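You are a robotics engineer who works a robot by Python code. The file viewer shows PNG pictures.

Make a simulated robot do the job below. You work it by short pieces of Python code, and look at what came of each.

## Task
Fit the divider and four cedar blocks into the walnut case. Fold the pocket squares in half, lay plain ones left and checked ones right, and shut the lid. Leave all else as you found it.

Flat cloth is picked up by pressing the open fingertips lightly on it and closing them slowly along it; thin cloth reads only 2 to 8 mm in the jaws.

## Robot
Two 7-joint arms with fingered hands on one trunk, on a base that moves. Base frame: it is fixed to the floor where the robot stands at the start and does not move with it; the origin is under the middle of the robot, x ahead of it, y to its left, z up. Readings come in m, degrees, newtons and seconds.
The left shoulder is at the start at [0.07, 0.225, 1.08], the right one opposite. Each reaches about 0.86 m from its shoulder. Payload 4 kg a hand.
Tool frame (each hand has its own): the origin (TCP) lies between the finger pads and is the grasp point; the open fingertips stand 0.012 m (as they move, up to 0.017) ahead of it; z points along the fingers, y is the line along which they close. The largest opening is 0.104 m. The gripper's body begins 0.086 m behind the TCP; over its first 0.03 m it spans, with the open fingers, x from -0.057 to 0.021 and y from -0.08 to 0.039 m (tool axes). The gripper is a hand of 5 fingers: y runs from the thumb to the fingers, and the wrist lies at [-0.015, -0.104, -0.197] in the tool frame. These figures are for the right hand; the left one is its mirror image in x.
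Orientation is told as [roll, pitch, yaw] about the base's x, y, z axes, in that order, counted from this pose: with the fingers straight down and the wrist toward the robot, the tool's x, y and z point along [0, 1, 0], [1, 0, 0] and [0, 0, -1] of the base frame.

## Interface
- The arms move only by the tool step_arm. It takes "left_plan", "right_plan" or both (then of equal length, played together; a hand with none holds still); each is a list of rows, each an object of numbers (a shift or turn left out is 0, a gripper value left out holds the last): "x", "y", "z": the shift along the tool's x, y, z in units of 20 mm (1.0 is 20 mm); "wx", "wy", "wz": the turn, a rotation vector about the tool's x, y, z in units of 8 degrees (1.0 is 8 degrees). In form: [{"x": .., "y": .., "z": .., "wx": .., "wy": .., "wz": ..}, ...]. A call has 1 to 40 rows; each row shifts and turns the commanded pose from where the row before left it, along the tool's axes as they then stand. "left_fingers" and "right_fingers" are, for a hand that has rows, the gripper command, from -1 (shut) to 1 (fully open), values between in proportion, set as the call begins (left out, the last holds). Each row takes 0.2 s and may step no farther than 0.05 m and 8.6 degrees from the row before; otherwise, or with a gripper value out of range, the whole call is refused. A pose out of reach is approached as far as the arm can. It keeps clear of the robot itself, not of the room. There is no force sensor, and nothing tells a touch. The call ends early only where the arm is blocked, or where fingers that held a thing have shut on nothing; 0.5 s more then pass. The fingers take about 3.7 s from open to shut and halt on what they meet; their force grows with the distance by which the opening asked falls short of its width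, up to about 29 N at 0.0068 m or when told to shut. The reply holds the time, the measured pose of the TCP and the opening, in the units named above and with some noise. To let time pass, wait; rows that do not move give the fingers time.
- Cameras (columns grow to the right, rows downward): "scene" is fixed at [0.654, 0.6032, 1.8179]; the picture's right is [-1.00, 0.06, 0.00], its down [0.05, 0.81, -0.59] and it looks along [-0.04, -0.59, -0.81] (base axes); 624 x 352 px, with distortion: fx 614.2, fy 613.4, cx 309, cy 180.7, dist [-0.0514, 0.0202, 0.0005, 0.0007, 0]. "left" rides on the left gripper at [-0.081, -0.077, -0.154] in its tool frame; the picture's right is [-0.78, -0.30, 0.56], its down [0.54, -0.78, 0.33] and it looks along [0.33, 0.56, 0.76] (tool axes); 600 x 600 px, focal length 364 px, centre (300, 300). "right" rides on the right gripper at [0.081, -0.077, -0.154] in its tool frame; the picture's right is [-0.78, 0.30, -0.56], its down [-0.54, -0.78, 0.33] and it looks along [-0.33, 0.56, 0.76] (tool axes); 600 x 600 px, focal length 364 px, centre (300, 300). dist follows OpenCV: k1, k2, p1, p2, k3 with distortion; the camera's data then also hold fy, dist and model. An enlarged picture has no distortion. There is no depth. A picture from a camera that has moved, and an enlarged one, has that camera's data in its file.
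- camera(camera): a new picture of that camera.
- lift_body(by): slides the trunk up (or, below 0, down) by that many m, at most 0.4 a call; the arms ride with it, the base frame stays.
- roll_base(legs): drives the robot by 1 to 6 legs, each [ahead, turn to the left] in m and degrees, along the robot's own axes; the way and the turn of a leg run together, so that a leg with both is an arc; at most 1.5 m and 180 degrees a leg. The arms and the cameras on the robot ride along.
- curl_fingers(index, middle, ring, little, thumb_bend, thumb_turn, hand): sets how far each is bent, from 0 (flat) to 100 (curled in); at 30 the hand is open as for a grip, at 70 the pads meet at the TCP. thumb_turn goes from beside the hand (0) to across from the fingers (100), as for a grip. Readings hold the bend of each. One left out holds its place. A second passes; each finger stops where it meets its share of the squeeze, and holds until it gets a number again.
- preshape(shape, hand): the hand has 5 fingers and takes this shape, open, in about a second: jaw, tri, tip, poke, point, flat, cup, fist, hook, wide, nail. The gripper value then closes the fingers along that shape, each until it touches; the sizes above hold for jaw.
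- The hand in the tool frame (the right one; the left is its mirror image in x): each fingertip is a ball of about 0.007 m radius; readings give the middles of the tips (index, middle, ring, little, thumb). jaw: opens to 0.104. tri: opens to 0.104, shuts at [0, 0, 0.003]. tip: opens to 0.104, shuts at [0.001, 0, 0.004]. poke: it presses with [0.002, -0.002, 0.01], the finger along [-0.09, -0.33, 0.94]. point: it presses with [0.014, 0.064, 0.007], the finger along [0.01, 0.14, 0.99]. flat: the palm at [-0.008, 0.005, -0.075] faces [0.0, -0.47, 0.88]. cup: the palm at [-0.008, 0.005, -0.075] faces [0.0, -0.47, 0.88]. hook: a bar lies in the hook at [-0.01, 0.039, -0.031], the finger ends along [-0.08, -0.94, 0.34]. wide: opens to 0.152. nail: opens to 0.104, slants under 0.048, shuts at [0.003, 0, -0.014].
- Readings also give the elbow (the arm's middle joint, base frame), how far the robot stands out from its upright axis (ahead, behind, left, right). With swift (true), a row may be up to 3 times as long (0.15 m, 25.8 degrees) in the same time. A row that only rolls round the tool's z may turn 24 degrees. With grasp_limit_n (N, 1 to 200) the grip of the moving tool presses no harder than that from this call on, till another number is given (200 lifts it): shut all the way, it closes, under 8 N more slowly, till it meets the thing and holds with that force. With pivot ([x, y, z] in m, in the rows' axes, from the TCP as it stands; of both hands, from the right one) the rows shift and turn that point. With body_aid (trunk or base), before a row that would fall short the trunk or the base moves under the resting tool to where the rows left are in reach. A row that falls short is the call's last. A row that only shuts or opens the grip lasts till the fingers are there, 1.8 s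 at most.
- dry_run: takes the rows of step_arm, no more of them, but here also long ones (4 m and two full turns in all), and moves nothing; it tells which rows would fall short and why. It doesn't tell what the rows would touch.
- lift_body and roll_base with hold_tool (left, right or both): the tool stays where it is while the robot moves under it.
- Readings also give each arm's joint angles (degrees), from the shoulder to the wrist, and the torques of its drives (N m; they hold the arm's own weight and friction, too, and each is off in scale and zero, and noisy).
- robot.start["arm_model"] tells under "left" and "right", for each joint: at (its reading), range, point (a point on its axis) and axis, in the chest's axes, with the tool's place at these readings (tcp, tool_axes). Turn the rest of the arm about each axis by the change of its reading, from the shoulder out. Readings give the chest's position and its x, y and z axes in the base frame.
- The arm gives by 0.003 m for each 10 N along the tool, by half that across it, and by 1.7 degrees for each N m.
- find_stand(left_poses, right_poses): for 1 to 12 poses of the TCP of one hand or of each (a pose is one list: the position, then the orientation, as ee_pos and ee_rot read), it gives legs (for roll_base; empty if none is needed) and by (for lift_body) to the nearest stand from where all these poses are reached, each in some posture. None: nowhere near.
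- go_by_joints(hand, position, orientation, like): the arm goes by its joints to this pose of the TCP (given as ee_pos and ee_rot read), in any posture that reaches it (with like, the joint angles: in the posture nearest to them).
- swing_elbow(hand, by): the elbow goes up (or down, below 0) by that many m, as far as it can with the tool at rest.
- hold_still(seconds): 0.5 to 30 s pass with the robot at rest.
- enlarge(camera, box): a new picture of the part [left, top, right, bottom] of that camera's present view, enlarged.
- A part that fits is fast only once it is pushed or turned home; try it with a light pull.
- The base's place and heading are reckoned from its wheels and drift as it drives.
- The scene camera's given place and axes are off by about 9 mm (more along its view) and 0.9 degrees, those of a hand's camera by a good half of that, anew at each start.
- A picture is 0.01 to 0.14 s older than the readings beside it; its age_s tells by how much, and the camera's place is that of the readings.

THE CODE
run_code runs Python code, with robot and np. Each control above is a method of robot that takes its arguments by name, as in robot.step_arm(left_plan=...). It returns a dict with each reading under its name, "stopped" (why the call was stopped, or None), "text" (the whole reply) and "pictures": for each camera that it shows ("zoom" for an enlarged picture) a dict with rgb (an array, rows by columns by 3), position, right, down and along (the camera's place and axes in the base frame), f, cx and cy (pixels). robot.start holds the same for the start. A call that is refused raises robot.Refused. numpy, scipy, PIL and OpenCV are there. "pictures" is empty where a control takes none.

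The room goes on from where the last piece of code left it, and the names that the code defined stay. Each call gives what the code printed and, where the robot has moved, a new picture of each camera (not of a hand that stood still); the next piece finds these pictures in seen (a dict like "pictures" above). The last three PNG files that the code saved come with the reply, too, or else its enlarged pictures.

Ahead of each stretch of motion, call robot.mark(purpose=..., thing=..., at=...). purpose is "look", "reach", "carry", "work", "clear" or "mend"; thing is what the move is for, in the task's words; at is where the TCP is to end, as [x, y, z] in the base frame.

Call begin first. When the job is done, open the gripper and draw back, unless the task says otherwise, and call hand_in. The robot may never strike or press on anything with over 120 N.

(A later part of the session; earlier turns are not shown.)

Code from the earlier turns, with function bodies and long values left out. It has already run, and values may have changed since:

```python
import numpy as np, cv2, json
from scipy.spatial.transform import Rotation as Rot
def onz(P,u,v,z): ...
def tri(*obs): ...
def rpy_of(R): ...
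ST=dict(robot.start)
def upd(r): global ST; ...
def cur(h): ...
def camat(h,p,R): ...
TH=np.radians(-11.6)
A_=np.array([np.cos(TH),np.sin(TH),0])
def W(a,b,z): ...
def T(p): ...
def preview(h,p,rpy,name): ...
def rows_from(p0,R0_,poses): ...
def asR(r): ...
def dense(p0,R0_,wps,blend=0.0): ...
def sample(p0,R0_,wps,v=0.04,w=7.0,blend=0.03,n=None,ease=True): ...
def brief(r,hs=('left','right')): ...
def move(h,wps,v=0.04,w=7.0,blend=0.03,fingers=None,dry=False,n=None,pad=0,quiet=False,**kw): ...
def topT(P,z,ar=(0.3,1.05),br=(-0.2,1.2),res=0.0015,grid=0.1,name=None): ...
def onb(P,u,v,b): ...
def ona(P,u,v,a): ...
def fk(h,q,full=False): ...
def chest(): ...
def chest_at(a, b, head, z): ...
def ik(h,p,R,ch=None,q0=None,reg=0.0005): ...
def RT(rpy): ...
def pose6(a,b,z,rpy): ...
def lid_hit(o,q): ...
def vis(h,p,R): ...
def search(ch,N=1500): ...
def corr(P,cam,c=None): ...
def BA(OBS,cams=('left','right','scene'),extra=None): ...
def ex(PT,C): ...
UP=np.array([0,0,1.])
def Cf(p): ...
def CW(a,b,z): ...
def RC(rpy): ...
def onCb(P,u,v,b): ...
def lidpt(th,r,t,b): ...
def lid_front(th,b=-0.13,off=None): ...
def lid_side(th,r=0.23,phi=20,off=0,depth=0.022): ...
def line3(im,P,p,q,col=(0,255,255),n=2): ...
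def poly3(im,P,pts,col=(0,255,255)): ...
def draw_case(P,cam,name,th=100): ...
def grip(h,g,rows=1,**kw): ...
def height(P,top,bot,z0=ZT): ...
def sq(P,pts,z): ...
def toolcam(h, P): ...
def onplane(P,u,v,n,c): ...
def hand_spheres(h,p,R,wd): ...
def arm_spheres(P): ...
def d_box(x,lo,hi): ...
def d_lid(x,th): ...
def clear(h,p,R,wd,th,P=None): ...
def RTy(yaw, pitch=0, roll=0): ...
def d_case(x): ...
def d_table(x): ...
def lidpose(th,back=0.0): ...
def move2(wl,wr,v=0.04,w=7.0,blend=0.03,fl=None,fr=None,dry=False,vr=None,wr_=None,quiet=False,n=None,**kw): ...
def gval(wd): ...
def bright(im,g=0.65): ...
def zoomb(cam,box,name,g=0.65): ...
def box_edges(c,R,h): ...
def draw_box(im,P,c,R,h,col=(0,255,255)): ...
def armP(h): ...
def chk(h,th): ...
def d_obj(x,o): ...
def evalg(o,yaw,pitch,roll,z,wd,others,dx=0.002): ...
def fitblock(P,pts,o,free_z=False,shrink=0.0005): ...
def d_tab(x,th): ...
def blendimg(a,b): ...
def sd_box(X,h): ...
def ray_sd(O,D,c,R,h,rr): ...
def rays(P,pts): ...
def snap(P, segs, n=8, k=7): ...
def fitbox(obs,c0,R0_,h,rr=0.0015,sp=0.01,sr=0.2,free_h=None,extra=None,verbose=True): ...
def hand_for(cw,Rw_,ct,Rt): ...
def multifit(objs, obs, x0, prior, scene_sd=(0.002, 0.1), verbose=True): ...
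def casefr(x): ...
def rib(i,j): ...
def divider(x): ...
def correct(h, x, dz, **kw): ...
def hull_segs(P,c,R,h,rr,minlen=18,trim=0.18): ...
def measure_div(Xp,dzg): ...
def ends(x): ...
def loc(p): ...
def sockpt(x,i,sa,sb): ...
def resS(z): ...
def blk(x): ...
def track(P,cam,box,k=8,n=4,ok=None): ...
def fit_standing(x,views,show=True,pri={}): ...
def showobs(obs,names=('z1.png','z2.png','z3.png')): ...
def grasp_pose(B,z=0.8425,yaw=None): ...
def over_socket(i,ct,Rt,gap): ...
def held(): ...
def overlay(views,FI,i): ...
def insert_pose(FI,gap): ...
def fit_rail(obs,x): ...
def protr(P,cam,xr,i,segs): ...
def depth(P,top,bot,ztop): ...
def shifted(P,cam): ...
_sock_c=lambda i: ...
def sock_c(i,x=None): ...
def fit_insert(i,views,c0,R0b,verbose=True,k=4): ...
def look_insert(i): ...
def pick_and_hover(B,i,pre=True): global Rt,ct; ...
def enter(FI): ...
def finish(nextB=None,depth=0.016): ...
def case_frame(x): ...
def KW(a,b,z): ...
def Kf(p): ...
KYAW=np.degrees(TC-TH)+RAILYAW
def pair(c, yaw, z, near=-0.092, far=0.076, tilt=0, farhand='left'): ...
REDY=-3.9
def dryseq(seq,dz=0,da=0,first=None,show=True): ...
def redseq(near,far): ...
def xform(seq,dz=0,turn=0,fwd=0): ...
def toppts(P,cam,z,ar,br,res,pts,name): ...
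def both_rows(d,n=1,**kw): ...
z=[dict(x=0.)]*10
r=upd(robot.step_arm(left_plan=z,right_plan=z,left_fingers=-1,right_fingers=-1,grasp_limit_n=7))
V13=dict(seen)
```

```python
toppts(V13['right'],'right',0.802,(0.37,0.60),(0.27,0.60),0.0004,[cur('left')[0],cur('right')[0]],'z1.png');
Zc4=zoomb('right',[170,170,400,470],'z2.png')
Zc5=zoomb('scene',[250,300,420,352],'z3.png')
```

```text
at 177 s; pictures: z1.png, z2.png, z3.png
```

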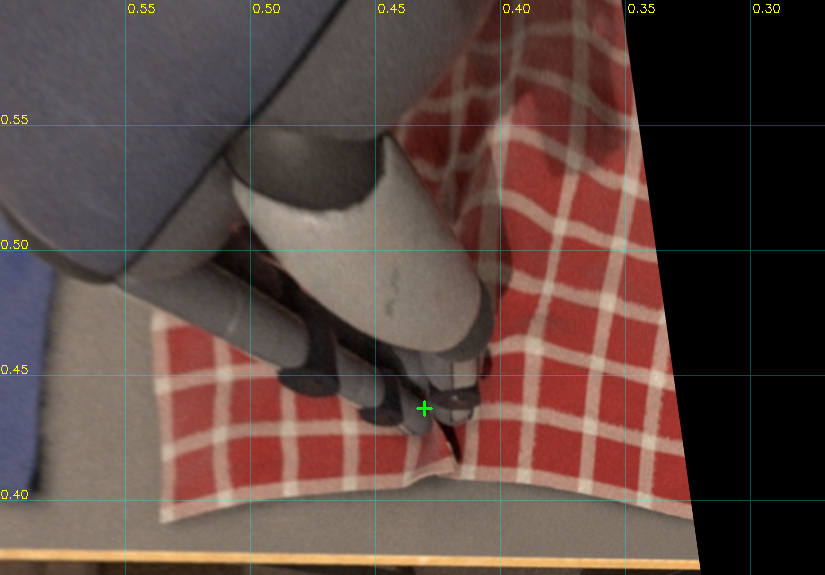

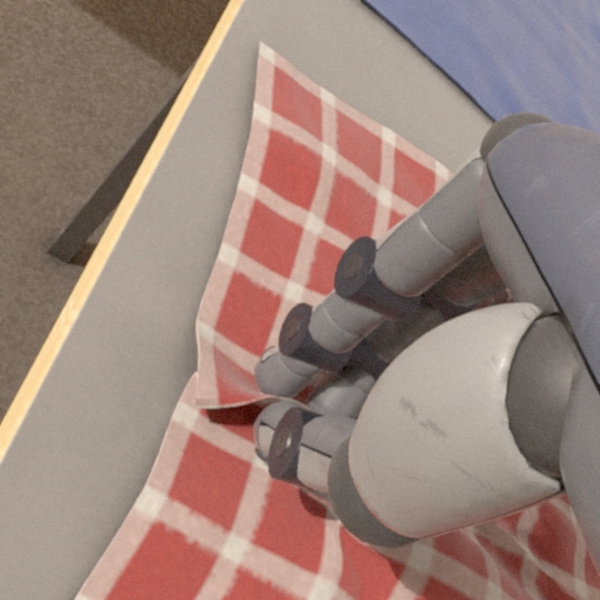

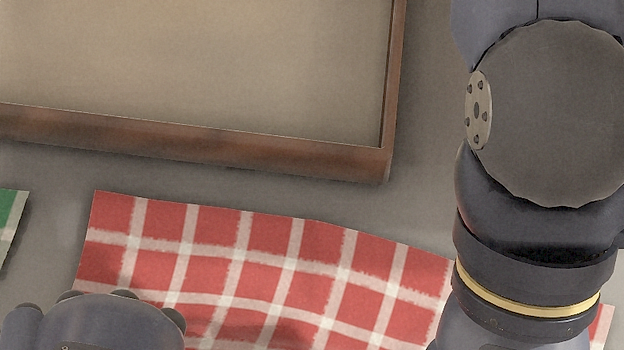

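```python
p,R=cur('left');Rl=RTy(REDY-90)
robot.mark(purpose='mend',thing='red checked pocket square',at=[float(x) for x in p])
r=move('left',[(p+UP*0.012,Rl)],n=2)
r=move('left',[(W(0.602,0.4150,0.8247),Rl)],n=2,fingers=gval(0.082),pad=13)
print(r['left_fingertips'])
r=move('left',[(W(0.602,0.4150,0.8105),Rl)],v=0.005);print(r['left_joint torques'],r['left_fingertips'])
Zc6=zoomb('left',[190,230,440,520],'z1.png')
```

```text
left pos [0.677  0.2865 0.8246] T [0.6056 0.4168 0.8246] rot [-0.2, 0.2, -105.8] w 0.0 q [55.9, 63.1, -75.9, 98.9, 108.7, -61.2, -73.7] elb [0.498, 0.584, 1.103]
stopped None clock 178.4 chest [0.2036, 0.1164, 1.1921] base [0.2058, 0.1163, -9.8]
left pos [0.674  0.2858 0.8243] T [0.6028 0.4155 0.8243] rot [0.0, -0.3, -105.3] w 0.082 q [55.3, 63.6, -75.7, 99.6, 109.0, -60.3, -73.5] elb [0.495, 0.586, 1.103]
stopped None clock 181.6 chest [0.2036, 0.1164, 1.1921] base [0.2058, 0.1163, -9.8]
[[-0.006, 0.0472, 0.0041], [0.0112, 0.0473, 0.0037], [0.0284, 0.0482, 0.0013], [0.0422, 0.0473, -0.0136], [0.0, -0.049, 0.0026]]
left pos [0.673  0.2851 0.8117] T [0.6019 0.4146 0.8117] rot [0.4, 0.1, -105.3] w 0.0817 q [54.2, 63.0, -76.2, 99.1, 107.7, -58.8, -74.1] elb [0.495, 0.584, 1.098]
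stopped None clock 182.7 chest [0.2034, 0.1164, 1.1922] base [0.2058, 0.1163, -9.8]
[11.55, 6.4, 6.38, 1.93, 0.44, 0.33, 0.01] [[-0.006, 0.0472, 0.0041], [0.0112, 0.0473, 0.0037], [0.0284, 0.0482, 0.0013], [0.0422, 0.0473, -0.0136], [0.0, -0.049, 0.0026]]
at 183 s; pictures: scene, left, z1.png
```

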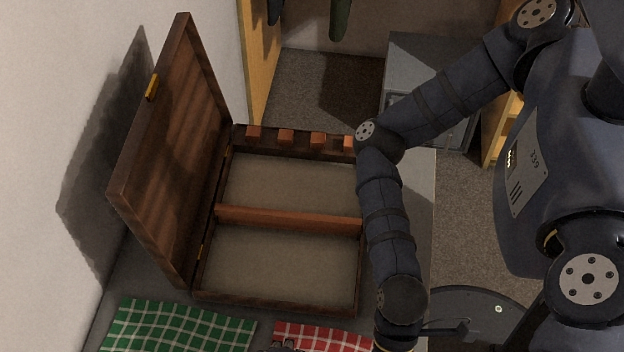

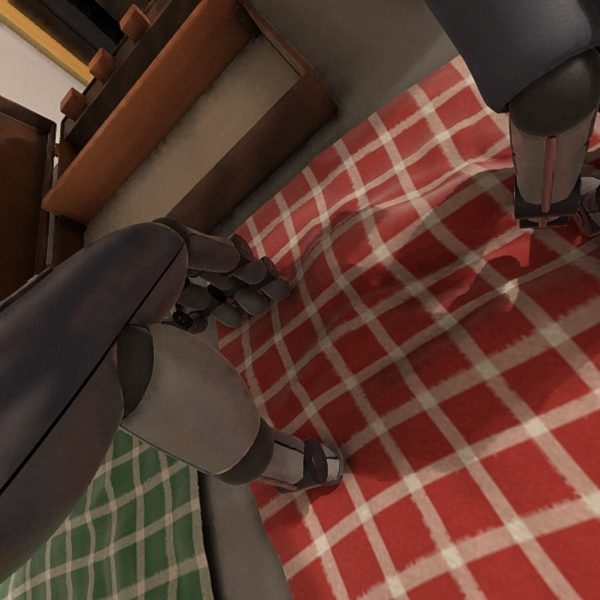

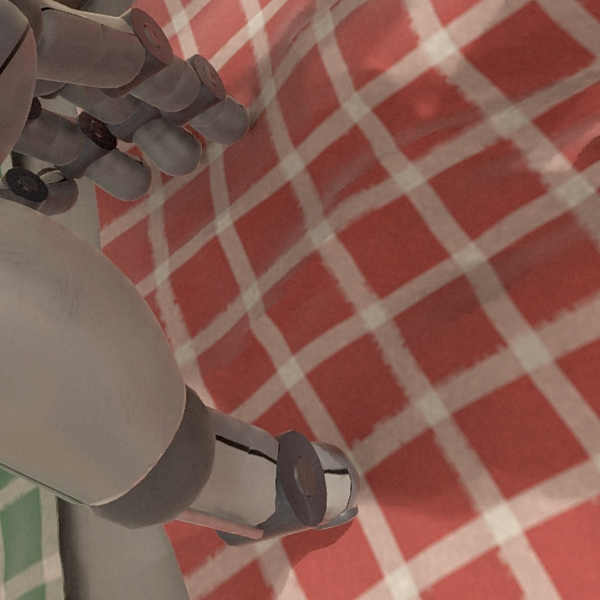

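```python
r=grip('left',gval(0.05),rows=3);brief(r,('left',));print(r['left_joint torques'],r['left_fingertips'])
Zc6=zoomb('left',[190,230,440,520],'z1.png')
```

```text
left pos [0.6728 0.2842 0.8122] T [0.6019 0.4137 0.8122] rot [0.4, 0.0, -105.3] w 0.0394 q [54.1, 63.0, -76.1, 99.1, 107.9, -58.8, -74.1] elb [0.495, 0.584, 1.098]
stopped None clock 184.6 chest [0.2032, 0.1161, 1.1921] base [0.2058, 0.1163, -9.8]
[11.52, 8.18, 5.49, 1.17, -0.11, 0.16, -0.04] [[-0.0058, 0.0236, 0.0042], [0.0108, 0.0298, 0.0042], [0.0277, 0.0208, 0.0003], [0.0433, 0.0234, -0.0129], [0.0, -0.0258, 0.0016]]
at 185 s; pictures: scene, left, z1.png
```

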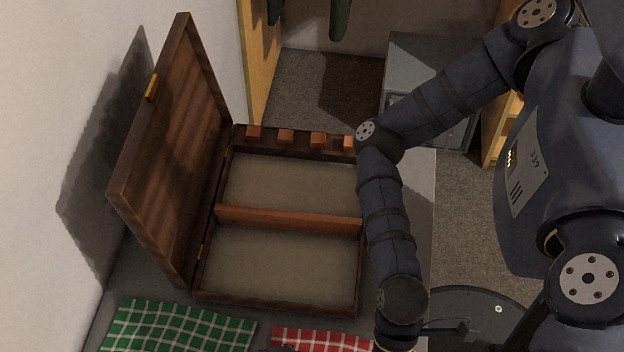

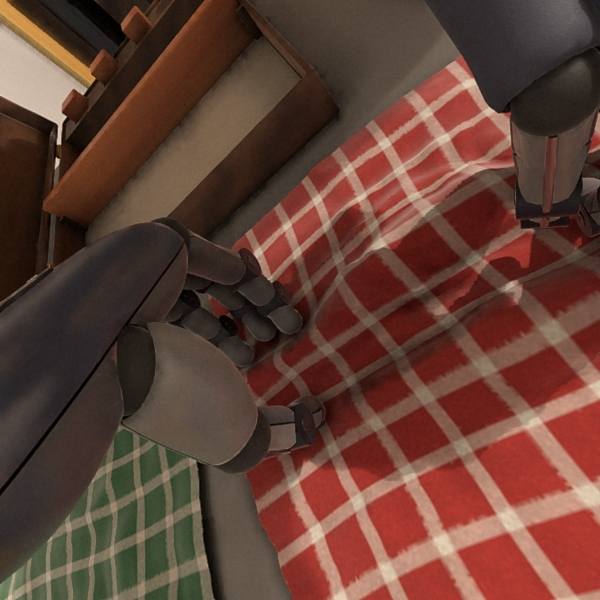

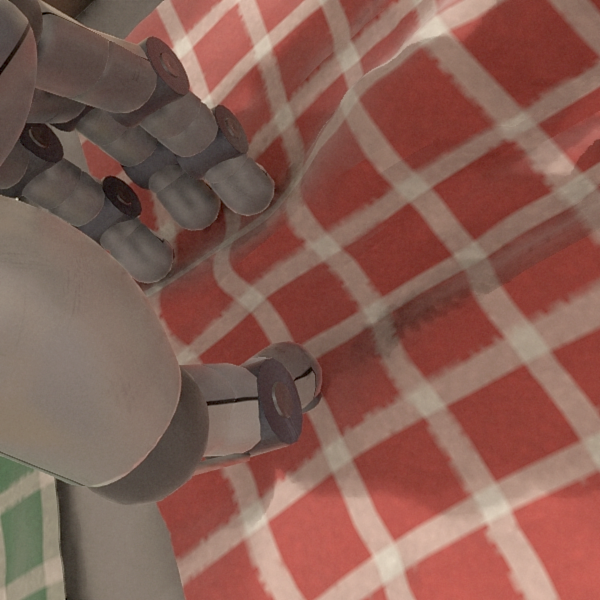

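```python
# tool x is the pinch's cross axis; a turn about it lowers the thumb (-y side)
p,R=cur('left')
for sgn in(1,-1):
    if (R@Rot.from_rotvec([sgn*2,0,0],degrees=True).as_matrix()@np.array([0,-0.03,0]))[2]<(R@np.array([0,-0.03,0]))[2]: break
print(sgn)
r=upd(robot.step_arm(left_plan=[dict(wx=sgn*2.2/8)]));print(r['left_joint torques'])
r=grip('left',gval(0.02),rows=2);brief(r,('left',));print(r['left_joint torques'],r['left_fingertips'])
Zc6=zoomb('left',[190,230,440,520],'z1.png')
```

```text
-1
[11.11, 7.11, 5.63, 1.66, 0.41, 0.18, -0.01]
left pos [0.6729 0.2858 0.8108] T [0.6017 0.4153 0.8108] rot [0.3, -1.9, -105.3] w 0.0276 q [53.1, 63.3, -75.3, 97.9, 110.6, -58.9, -76.9] elb [0.493, 0.585, 1.097]
stopped None clock 186.4 chest [0.2035, 0.1165, 1.1921] base [0.2058, 0.1163, -9.8]
[12.17, 6.17, 6.62, 2.44, 0.7, 0.39, 0.01] [[-0.0068, 0.0148, 0.0026], [0.0112, 0.0205, 0.0023], [0.0271, 0.0162, 0.0008], [0.0422, 0.0185, -0.0136], [-0.0005, -0.0155, 0.0021]]
at 187 s; pictures: scene, left, z1.png
```

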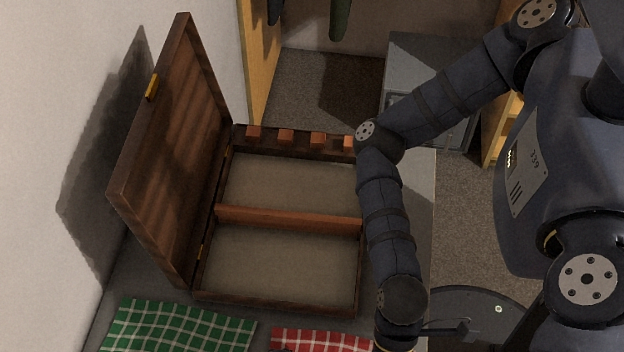

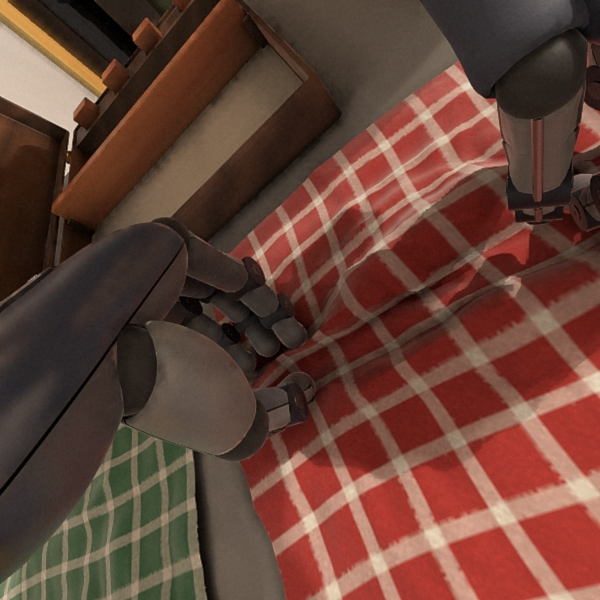

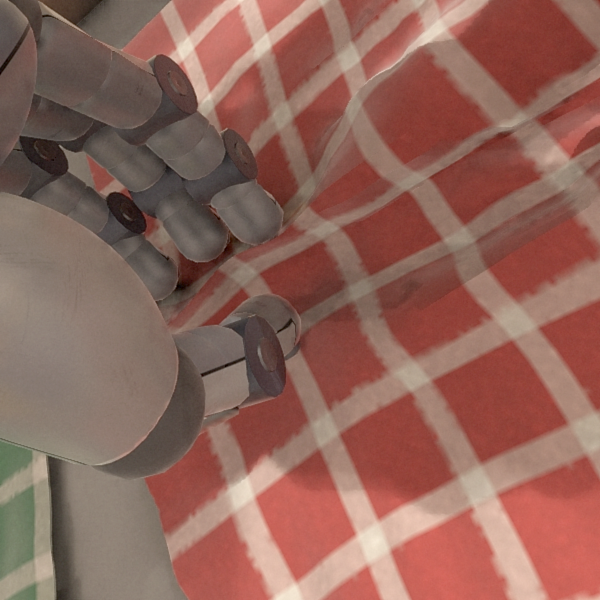

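```python
r=grip('left',-1,rows=3,grasp_limit_n=10);brief(r);print(r['left_joint torques'],r['left_fingertips'],r['right_fingertips'])
Zc6=zoomb('left',[200,260,400,460],'z1.png')
```

```text
left pos [0.6722 0.2857 0.8115] T [0.601  0.415  0.8115] rot [0.4, -2.0, -105.4] w 0.007 q [53.0, 63.4, -75.2, 98.1, 110.7, -58.8, -77.0] elb [0.492, 0.586, 1.097]
right pos [0.5145 0.3337 0.812 ] T [0.4369 0.4303 0.812 ] rot [-0.3, -0.1, 74.5] w 0.0 q [50.0, -10.5, -91.7, 92.0, 39.3, -61.2, 18.7] elb [0.49, -0.081, 0.986]
stopped None clock 188.4 chest [0.2033, 0.1163, 1.1921] base [0.2058, 0.1163, -9.8]
[11.57, 7.91, 5.43, 1.9, 0.18, 0.01, 0.02] [[-0.0054, 0.0074, 0.0043], [0.0112, 0.008, 0.0025], [0.0277, 0.0047, 0.0011], [0.042, 0.0064, -0.0122], [-0.0008, -0.0048, 0.0009]] [[0.0078, 0.0006, 0.0038], [-0.0107, 0.0015, 0.004], [-0.0268, -0.0002, -0.0005], [-0.0424, 0.002, -0.0123], [0.0, -0.0123, 0.0038]]
at 189 s; pictures: scene, left, z1.png
```

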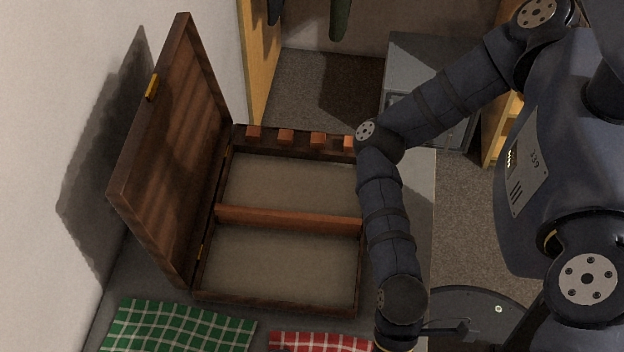

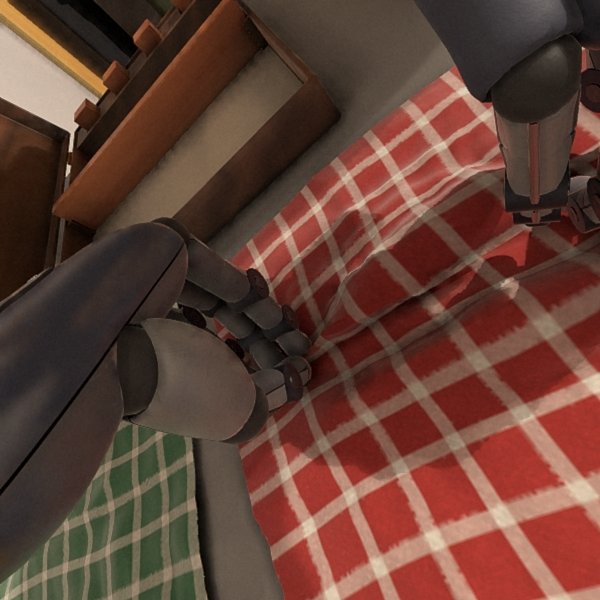

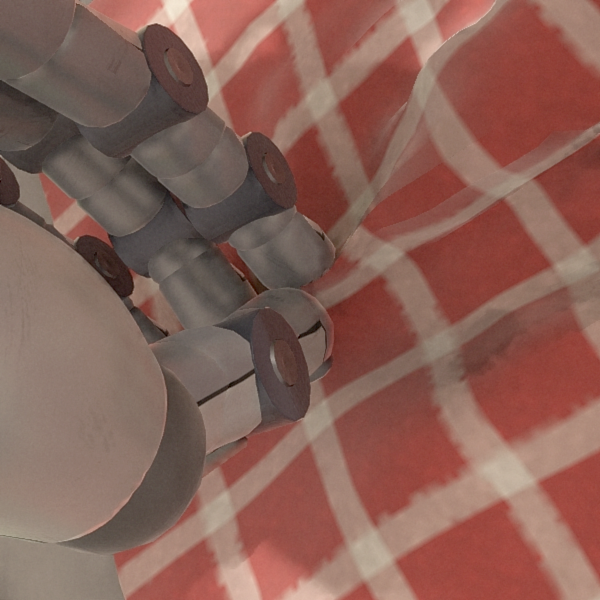

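```python
robot.mark(purpose='carry',thing='red checked pocket square',at=[float(x) for x in KW(0.076,-0.125,0.835)])
r=both_rows(UP*0.025,4);brief(r);print(r['left_fingertips'],r['right_fingertips'])
Zc6=zoomb('left',[200,200,500,500],'z1.png')
```

```text
left pos [0.6719 0.2866 0.8353] T [0.6005 0.4159 0.8353] rot [0.4, -2.0, -105.4] w 0.0043 q [54.7, 64.9, -73.9, 100.5, 110.9, -60.8, -74.6] elb [0.49, 0.59, 1.106]
right pos [0.5141 0.3336 0.8363] T [0.4365 0.4302 0.8363] rot [-0.2, -0.1, 74.5] w 0.0 q [51.8, -10.8, -89.8, 94.5, 40.8, -64.3, 19.5] elb [0.496, -0.08, 0.994]
stopped None clock 189.7 chest [0.2035, 0.1165, 1.1921] base [0.2058, 0.1163, -9.8]
[[-0.0078, 0.0067, 0.004], [0.01, 0.0058, 0.0021], [0.0264, 0.0019, -0.0001], [0.0422, 0.0053, -0.0136], [-0.0013, -0.0054, 0.0007]] [[0.0066, 0.0006, 0.0031], [-0.0103, -0.0008, 0.0037], [-0.0268, -0.0002, -0.0005], [-0.0424, 0.002, -0.0123], [0.0005, -0.0127, 0.0035]]
at 190 s; pictures: scene, right, left, z1.png
```

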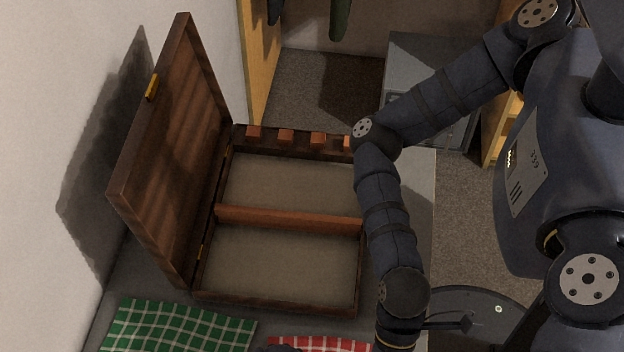

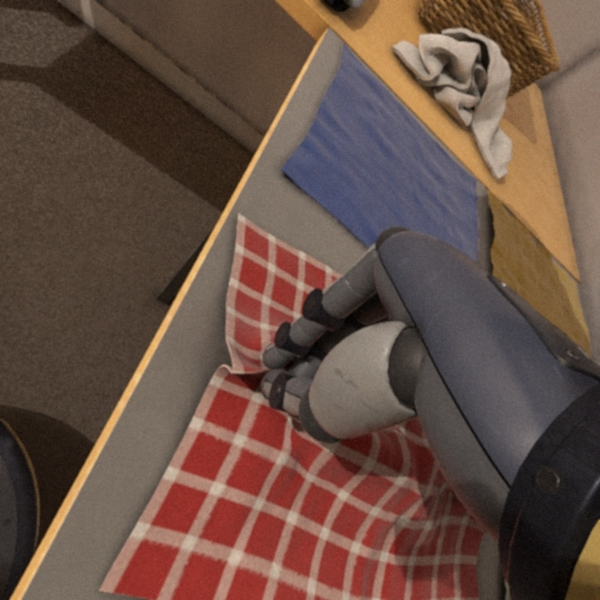

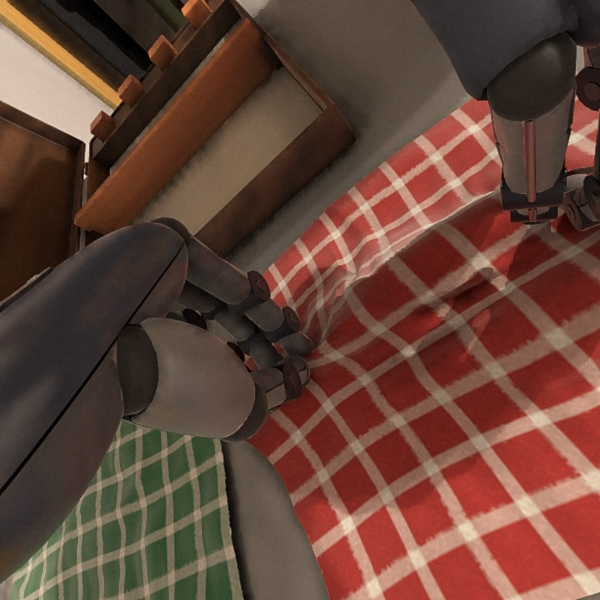

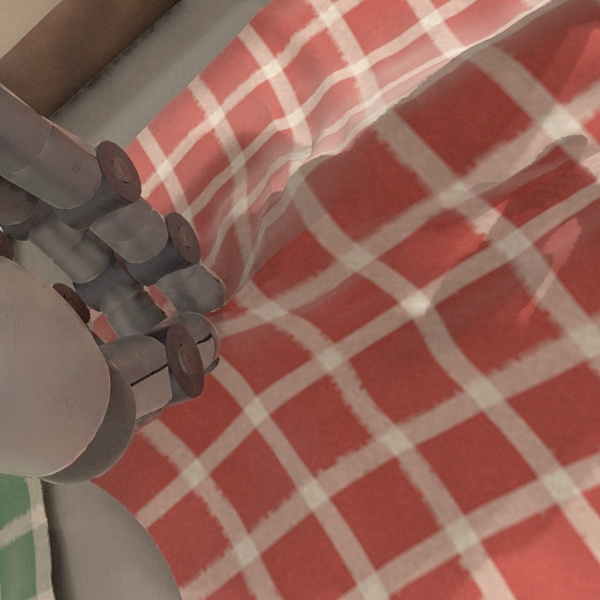

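```python
def shift2(ds,v=0.025,blend=0.02,**kw):
    pl,Rl=cur('left');pr,Rr=cur('right')
    return move2([(pl+d,Rl) for d in ds],[(pr+d,Rr) for d in ds],v=v,blend=blend,**kw)
r=shift2([UP*0.06+A_*0.005,UP*0.115+A_*0.03],v=0.02);print(r['left_fingertips'],r['right_fingertips'])
```

```text
left pos [0.7019 0.2796 0.9505] T [0.6313 0.415  0.9505] rot [0.3, -1.9, -105.3] w 0.0043 q [67.8, 64.2, -69.8, 100.5, 115.5, -73.5, -65.8] elb [0.509, 0.585, 1.138]
right pos [0.5444 0.3269 0.9509] T [0.4675 0.4297 0.9509] rot [-0.2, -0.1, 74.5] w 0.0 q [75.7, -11.5, -87.5, 97.5, 60.8, -63.3, 26.4] elb [0.554, -0.086, 1.115]
stopped None clock 191.9 chest [0.2038, 0.1166, 1.1926] base [0.2058, 0.1163, -9.8]
[[-0.0078, 0.0067, 0.004], [0.01, 0.0058, 0.0021], [0.0264, 0.0019, -0.0001], [0.0422, 0.0053, -0.0136], [-0.0013, -0.0054, 0.0007]] [[0.0066, 0.0006, 0.0031], [-0.0109, -0.0021, 0.0032], [-0.0268, -0.0002, -0.0005], [-0.0424, 0.002, -0.0123], [0.0007, -0.0122, 0.0036]]
at 192 s; pictures: scene, right, left
```

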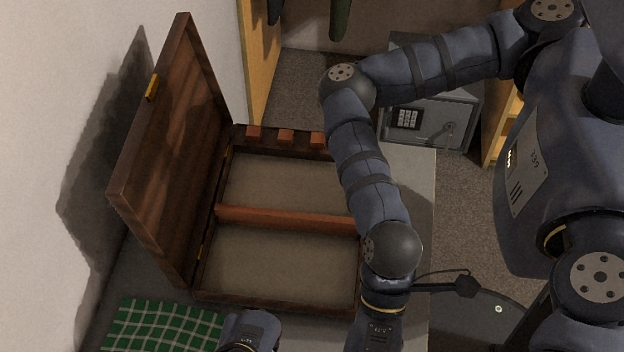

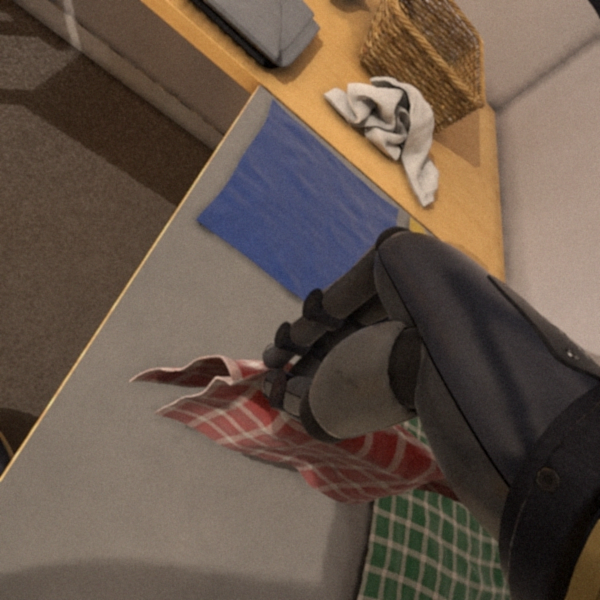

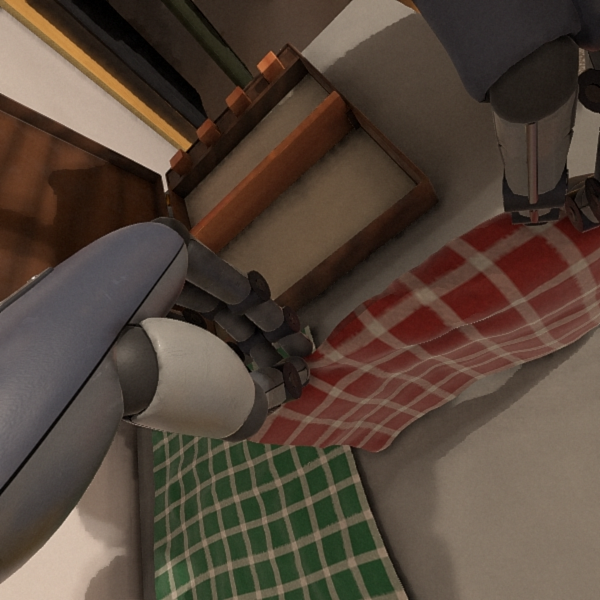

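```python
V14=dict(seen);P=corr(V14['right'],'right')
for uv in[(130,381),(157,412),(218,357),(236,378)]:
    print(uv,[T(ona(P,*uv,a)).round(3) for a in(0.425,0.435,0.445)])
P=corr(V14['left'],'left')
print([T(onz(P,380,452,z)).round(3) for z in(0.81,0.82,0.83,0.84)])
Zc7=zoomb('right',[110,300,470,560],'z1.png');Zc8=zoomb('left',[230,170,600,480],'z2.png')
```

```text
(130, 381) [array([0.425, 0.437, 0.739]), array([0.435, 0.457, 0.65 ]), array([0.445, 0.476, 0.562])]
(157, 412) [array([0.425, 0.392, 0.906]), array([0.435, 0.4  , 0.858]), array([0.445, 0.408, 0.81 ])]
(218, 357) [array([0.425, 0.409, 0.969]), array([0.435, 0.421, 0.936]), array([0.445, 0.434, 0.903])]
(236, 378) [array([0.425, 0.394, 0.997]), array([0.435, 0.403, 0.971]), array([0.445, 0.413, 0.944])]
[array([0.66, 0.44, 0.81]), array([0.657, 0.442, 0.82 ]), array([0.653, 0.444, 0.83 ]), array([0.649, 0.446, 0.84 ])]
at 193 s; pictures: z1.png, z2.png
```

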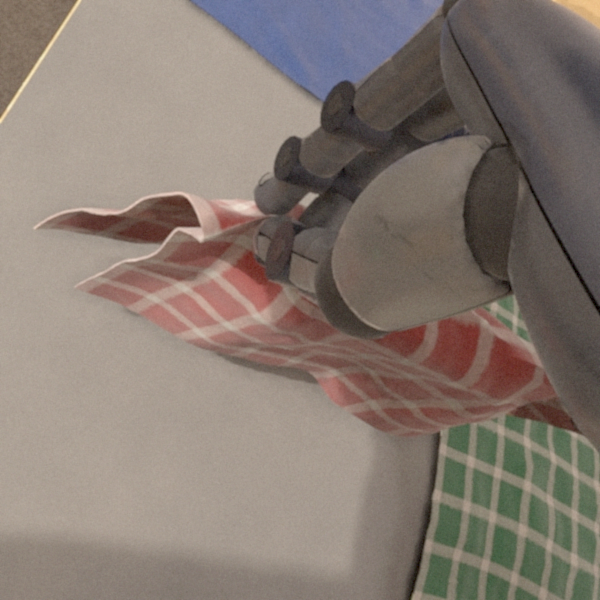

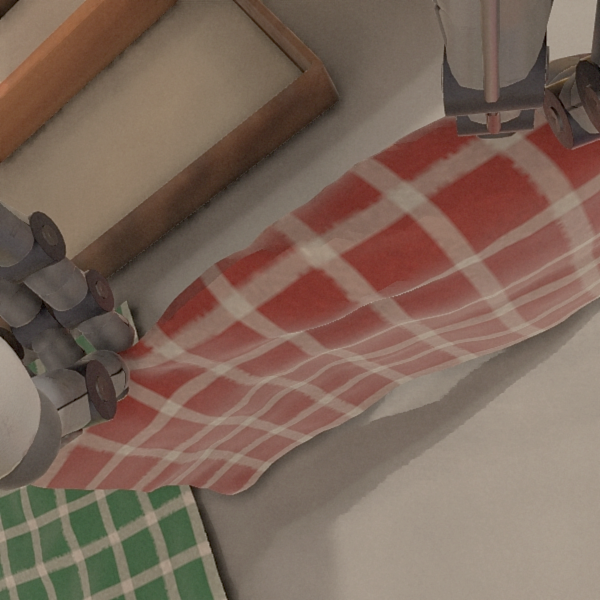

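```python
def pinch_pt(h):
    p,R=cur(h);t=np.array(ST[h+'_fingertips']);m=(t[0]+t[1])/4+t[4]/2;return p+R@np.array([0,m[1],0])
class Pair:
    def __init__(s,near,farhand='left'):
        s.f=farhand;s.n='right' if farhand=='left' else 'left'
        pn,pf=pinch_pt(s.n),pinch_pt(s.f);d=pf-pn;d[2]=0;d/=np.linalg.norm(d)
        s.F=np.array([d,np.cross(UP,d),UP]).T;s.o=pn+d*near;s.o[2]=(pn[2]+pf[2])/2
        s.rel={h:(s.F.T@(cur(h)[0]-s.o),s.F.T@cur(h)[1]) for h in('left','right')}
    def at(s,c,yaw=None,tilt=0,spread=0):
        F=Rot.from_euler('z',TH+np.radians(KYAW if yaw is None else yaw)).as_matrix()@Rot.from_euler('x',tilt,degrees=True).as_matrix()
        return tuple((c+F@(s.rel[h][0]+np.array([spread/2*(1 if h==s.f else -1),0,0])),F@s.rel[h][1]) for h in('left','right'))
def go2(seq,**kw): return move2([s[0] for s in seq],[s[1] for s in seq],**kw)
PR=Pair(0.091);print(T(PR.o),PR.rel['left'][0],PR.rel['right'][0])
SP=0.003
seq=[PR.at(W(0.62,0.36,0.98),-2,0,SP),PR.at(KW(0,0.10,0.992),None,0,SP),PR.at(KW(0,-0.04,0.992),None,0,SP),PR.at(KW(0,-0.04,0.955),None,0,SP)]
r=go2(seq,dry=True,v=0.028)
if 'every row' in r['text']:
    r=go2(seq,v=0.028,blend=0.025)
    Zc9=zoomb('scene',[200,120,400,260],'z1.png')
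```

```text
[0.558  0.4185 0.9507] [ 0.0734  0.0004 -0.0002] [-0.0909  0.0065  0.0002]
17 every row is in reach
left fingertips at the last pose, as now bent (base frame): [[0.713, -0.093, 0.952], [0.73, -0.096, 0.954], [0.747, -0.096, 0.956], [0.761, -0.101, 0.969], [0.721, -0.082, 0.954]]
right fingertips at the last pose, as now bent (base frame): [[0.552, -0.045, 0.951], [0.569, -0.051, 0.951], [0.585, -0.053, 0.955], [0.6, -0.054, 0.967], [0.555, -0.058, 0.951]]
left pos [ 0.721  -0.0867  0.9549] T [0.7237 0.06   0.9549] rot [0.4, -2.1, -102.4] w 0.0043 q [78.0, 9.0, -78.8, 71.0, 98.0, -62.1, -37.3] elb [0.6341, 0.303, 1.128]
right pos [ 0.5587 -0.0471  0.9542] T [0.5568 0.0662 0.9542] rot [-0.1, -0.3, 77.4] w 0.0 q [70.7, 56.4, -76.3, 127.3, 92.5, -59.1, -21.0] elb [0.376, -0.41, 1.131]
stopped None clock 197.1 chest [0.2036, 0.1162, 1.192] base [0.2058, 0.1163, -9.8]
at 198 s; pictures: scene, right, left, z1.png
```

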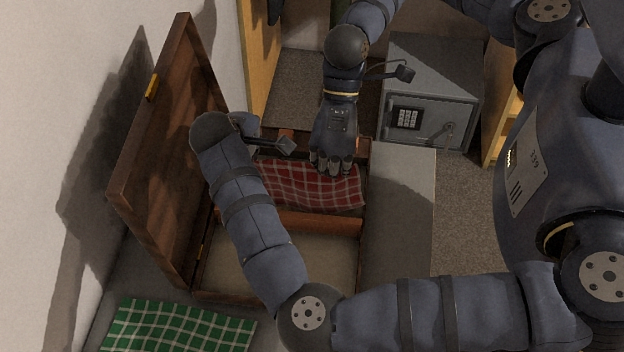

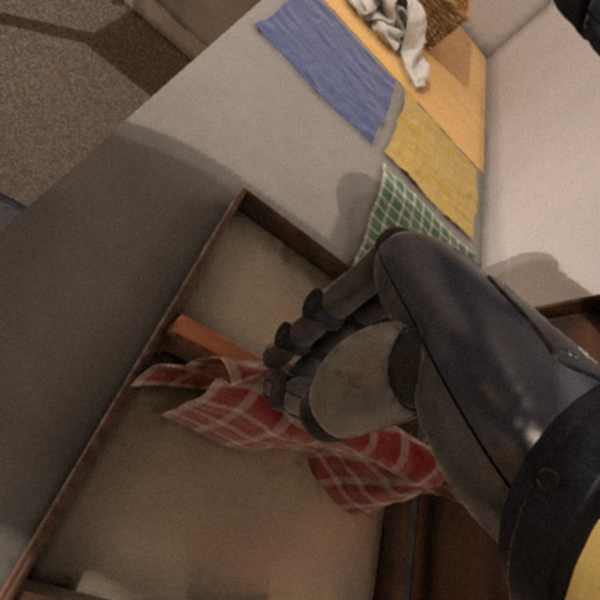

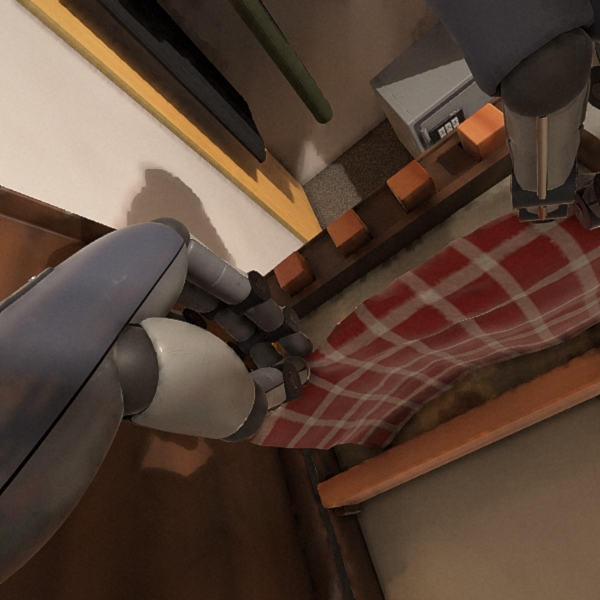

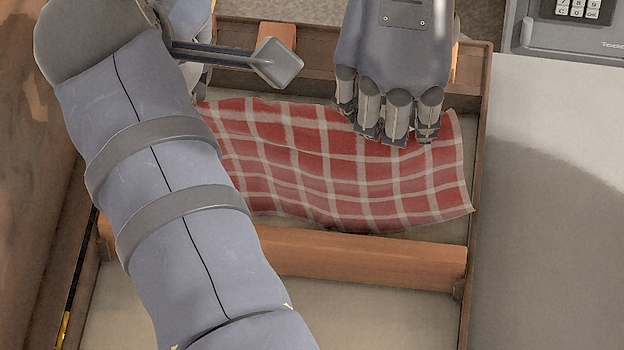

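```python
V15=dict(seen);Pr=corr(V15['right'],'right');Pl=corr(V15['left'],'left');Ps=corr(Zc9,'scene')
x,e=tri((Pr,133,384),(Ps,474,210));print('near corner, left layer',Kf(x),e)
x,e=tri((Pr,217,357),(Ps,455,108));print('near top',Kf(x),e)
for z in(0.82,0.83,0.84): print(z,'right layer near',Kf(onz(Pr,163,414,z)),'kink',Kf(onz(Pr,308,458,z)),Kf(onz(Pr,347,511,z)),Kf(onz(Pr,375,511,z)),'left layer',Kf(onz(Pl,385,447,z)),Kf(onz(Pl,450,385,z)),Kf(onz(Pl,590,335,z)))
print('scene lower edge',[Kf(onz(Ps,u,v,0.825)).round(3) for u,v in[(350,233),(260,216),(420,226)]])
Zd1=zoomb('left',[220,300,460,540],'z1.png');Zd2=zoomb('right',[270,380,500,560],'z2.png')
```

```text
near corner, left layer [-0.1439 -0.0508  0.8388] [0.0010359090104084627, 0.0010359090104083133]
near top [-0.126  -0.0525  0.9584] [0.004339684215415171, 0.00433968421541507]
0.82 right layer near [-0.111  -0.0567  0.82  ] kink [ 0.0246 -0.039   0.82  ] [ 0.081  -0.0658  0.82  ] [ 0.1153 -0.0557  0.82  ] left layer [ 0.0944 -0.0148  0.82  ] [ 0.0293 -0.0331  0.82  ] [-0.0605 -0.021   0.82  ]
0.83 right layer near [-0.1131 -0.0586  0.83  ] kink [ 0.0178 -0.0415  0.83  ] [ 0.0723 -0.0674  0.83  ] [ 0.1055 -0.0576  0.83  ] left layer [ 0.0907 -0.0127  0.83  ] [ 0.028  -0.0304  0.83  ] [-0.0586 -0.0187  0.83  ]
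0.84 right layer near [-0.1152 -0.0605  0.84  ] kink [ 0.011 -0.044  0.84 ] [ 0.0636 -0.069   0.84  ] [ 0.0956 -0.0596  0.84  ] left layer [ 0.0871 -0.0105  0.84  ] [ 0.0267 -0.0276  0.84  ] [-0.0568 -0.0163  0.84  ]
scene lower edge [array([-0.052, -0.025,  0.825]), array([ 0.02 , -0.031,  0.825]), array([-0.105, -0.039,  0.825])]
at 199 s; pictures: z1.png, z2.png
```

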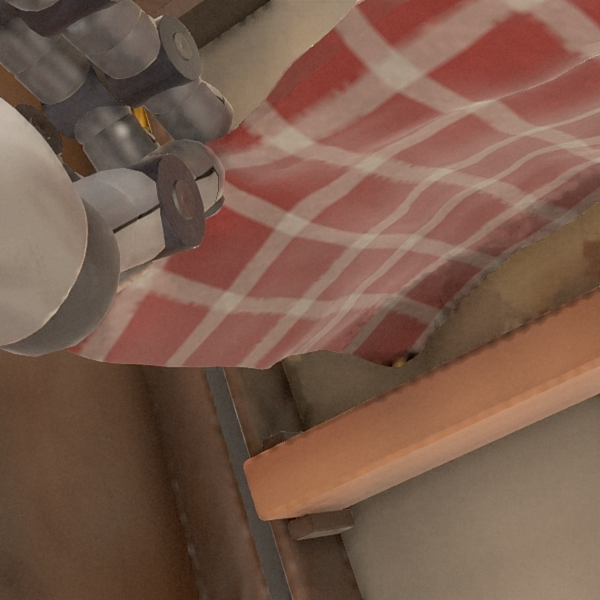

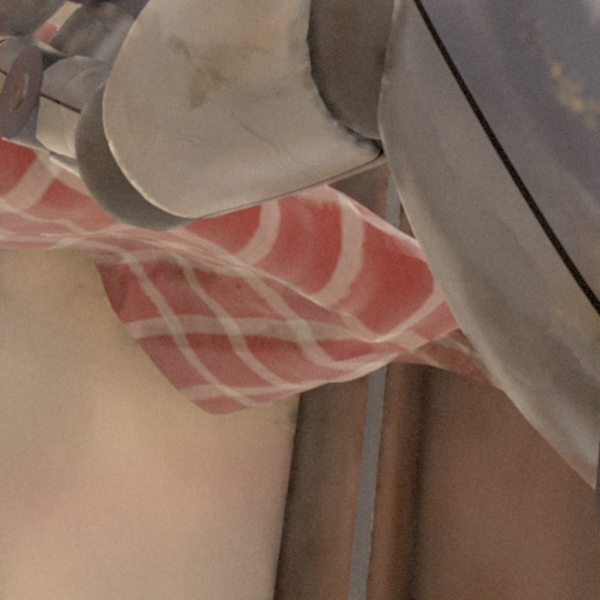

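```python
KA=0.010
def arc(b0,sgn,angs,rb=0.118,rz=0.130,z0=0.8066):
    return [(b0+sgn*rb*np.sin(np.radians(t)),z0+rz*np.cos(np.radians(t))) for t in angs]
robot.mark(purpose='work',thing='red checked pocket square',at=[float(x) for x in KW(0.083,-0.135,0.835)])
pts=[(-0.012,0.948),(-0.008,0.939)]+arc(-0.02,-1,[5,15,25,35,45])
r=go2([PR.at(KW(KA,b,z),None,0,SP) for b,z in pts],v=0.011,blend=0.004)
Zc9=zoomb('scene',[200,120,400,260],'z1.png')
```

```text
left pos [ 0.718  -0.1518  0.8987] T [ 0.7339 -0.0043  0.8987] rot [0.3, -1.6, -102.5] w 0.0043 q [76.0, -3.9, -84.6, 53.6, 100.4, -56.4, -43.9] elb [0.617, 0.23, 1.116]
right pos [ 0.5563 -0.1116  0.899 ] T [0.5674 0.0025 0.899 ] rot [-0.3, 0.2, 77.4] w 0.0 q [63.8, 65.4, -78.6, 122.8, 95.7, -54.3, -38.2] elb [0.324, -0.429, 1.128]
stopped None clock 202.0 chest [0.2036, 0.116, 1.1932] base [0.2058, 0.1163, -9.8]
at 202 s; pictures: scene, right, left, z1.png
```

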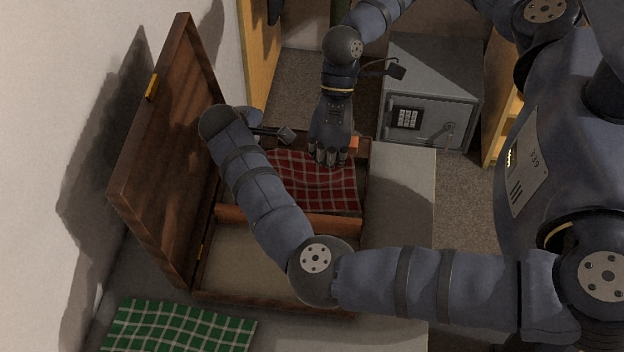

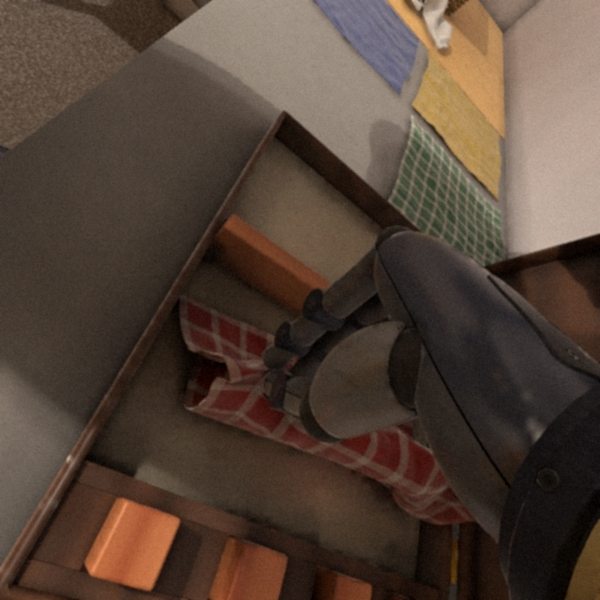

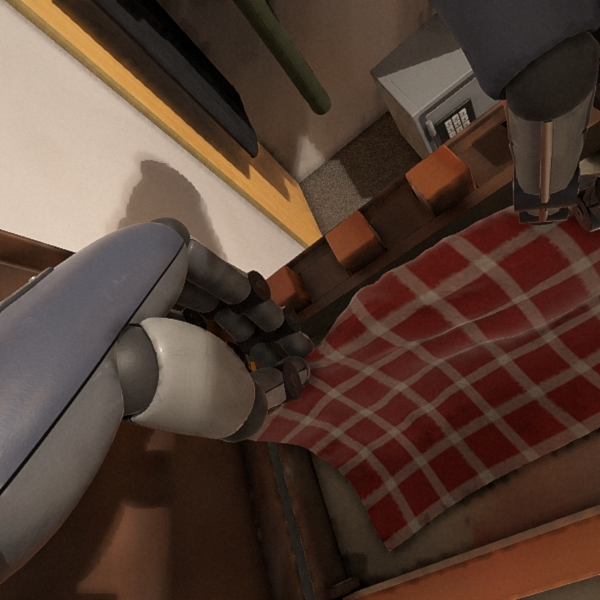

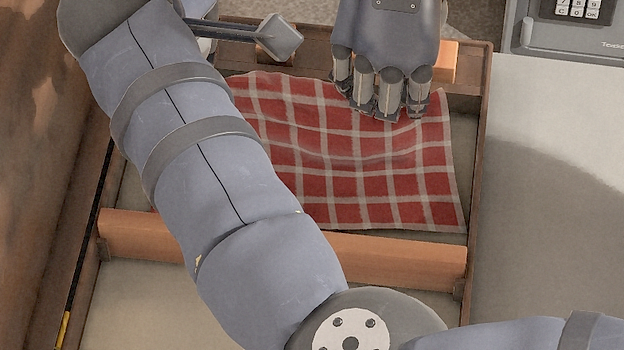

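```python
V16=dict(seen);Pr=corr(V16['right'],'right');Pl=corr(V16['left'],'left');Ps=corr(Zc9,'scene')
print('top layer edge',[Kf(onz(Pl,u,v,0.809)).round(3) for u,v in[(388,550),(500,473),(598,425)]],Kf(onz(Pr,181,298,0.809)).round(3),Kf(onz(Ps,466,233,0.809)).round(3))
print('low layer',[Kf(onz(Pr,185,408,z)).round(3) for z in(0.81,0.83,0.85)],[Kf(onz(Pr,415,519,z)).round(3) for z in(0.81,0.83,0.85)])
Zd2=zoomb('right',[150,280,330,460],'z2.png');Zd1=zoomb('right',[340,410,500,570],'z1.png')
```

```text
top layer edge [array([ 0.111, -0.018,  0.809]), array([ 0.035, -0.032,  0.809]), array([-0.018, -0.035,  0.809])] [-0.137 -0.053  0.809] [-0.141 -0.048  0.809]
low layer [array([-0.099, -0.12 ,  0.81 ]), array([-0.104, -0.125,  0.83 ]), array([-0.109, -0.129,  0.85 ])] [array([ 0.13, -0.12,  0.81]), array([ 0.106, -0.125,  0.83 ]), array([ 0.083, -0.129,  0.85 ])]
at 202 s; pictures: z2.png, z1.png
```

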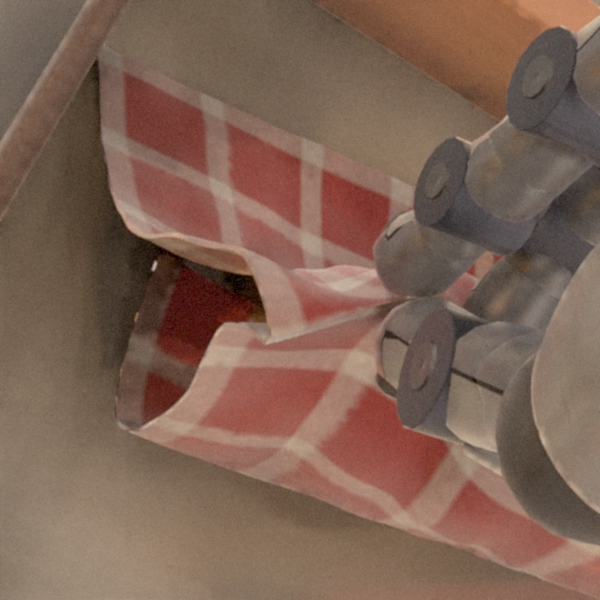

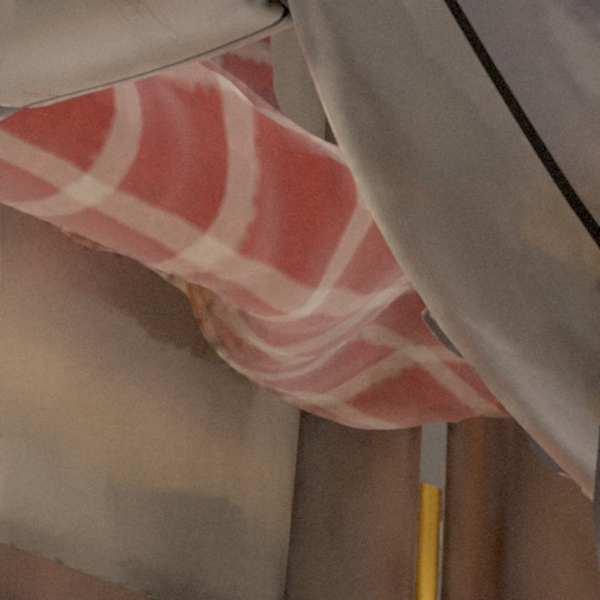

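```python
robot.mark(purpose='mend',thing='red checked pocket square',at=[float(x) for x in KW(0.078,-0.135,0.835)])
KA=0.005
pts=[(-0.05,0.96),(0.0,0.997),(0.048,0.992),(0.048,0.95),(0.015,0.905),(-0.04,0.88)]
r=go2([PR.at(KW(KA,b,z),None,0,SP) for b,z in pts],v=0.02,blend=0.015)
Zc9=zoomb('scene',[200,120,400,260],'z1.png')
```

```text
left pos [ 0.727  -0.0875  0.8791] T [0.7297 0.0605 0.8791] rot [0.1, -2.0, -102.4] w 0.0042 q [73.3, 7.4, -84.1, 64.9, 99.6, -55.7, -44.5] elb [0.627, 0.295, 1.099]
right pos [ 0.5635 -0.0473  0.8806] T [0.5615 0.067  0.8806] rot [-0.2, -0.3, 77.4] w 0.0 q [64.8, 55.1, -83.4, 122.9, 85.2, -51.2, -25.4] elb [0.374, -0.405, 1.106]
stopped None clock 207.1 chest [0.2037, 0.1162, 1.1914] base [0.2058, 0.1163, -9.8]
at 207 s; pictures: scene, right, left, z1.png
```

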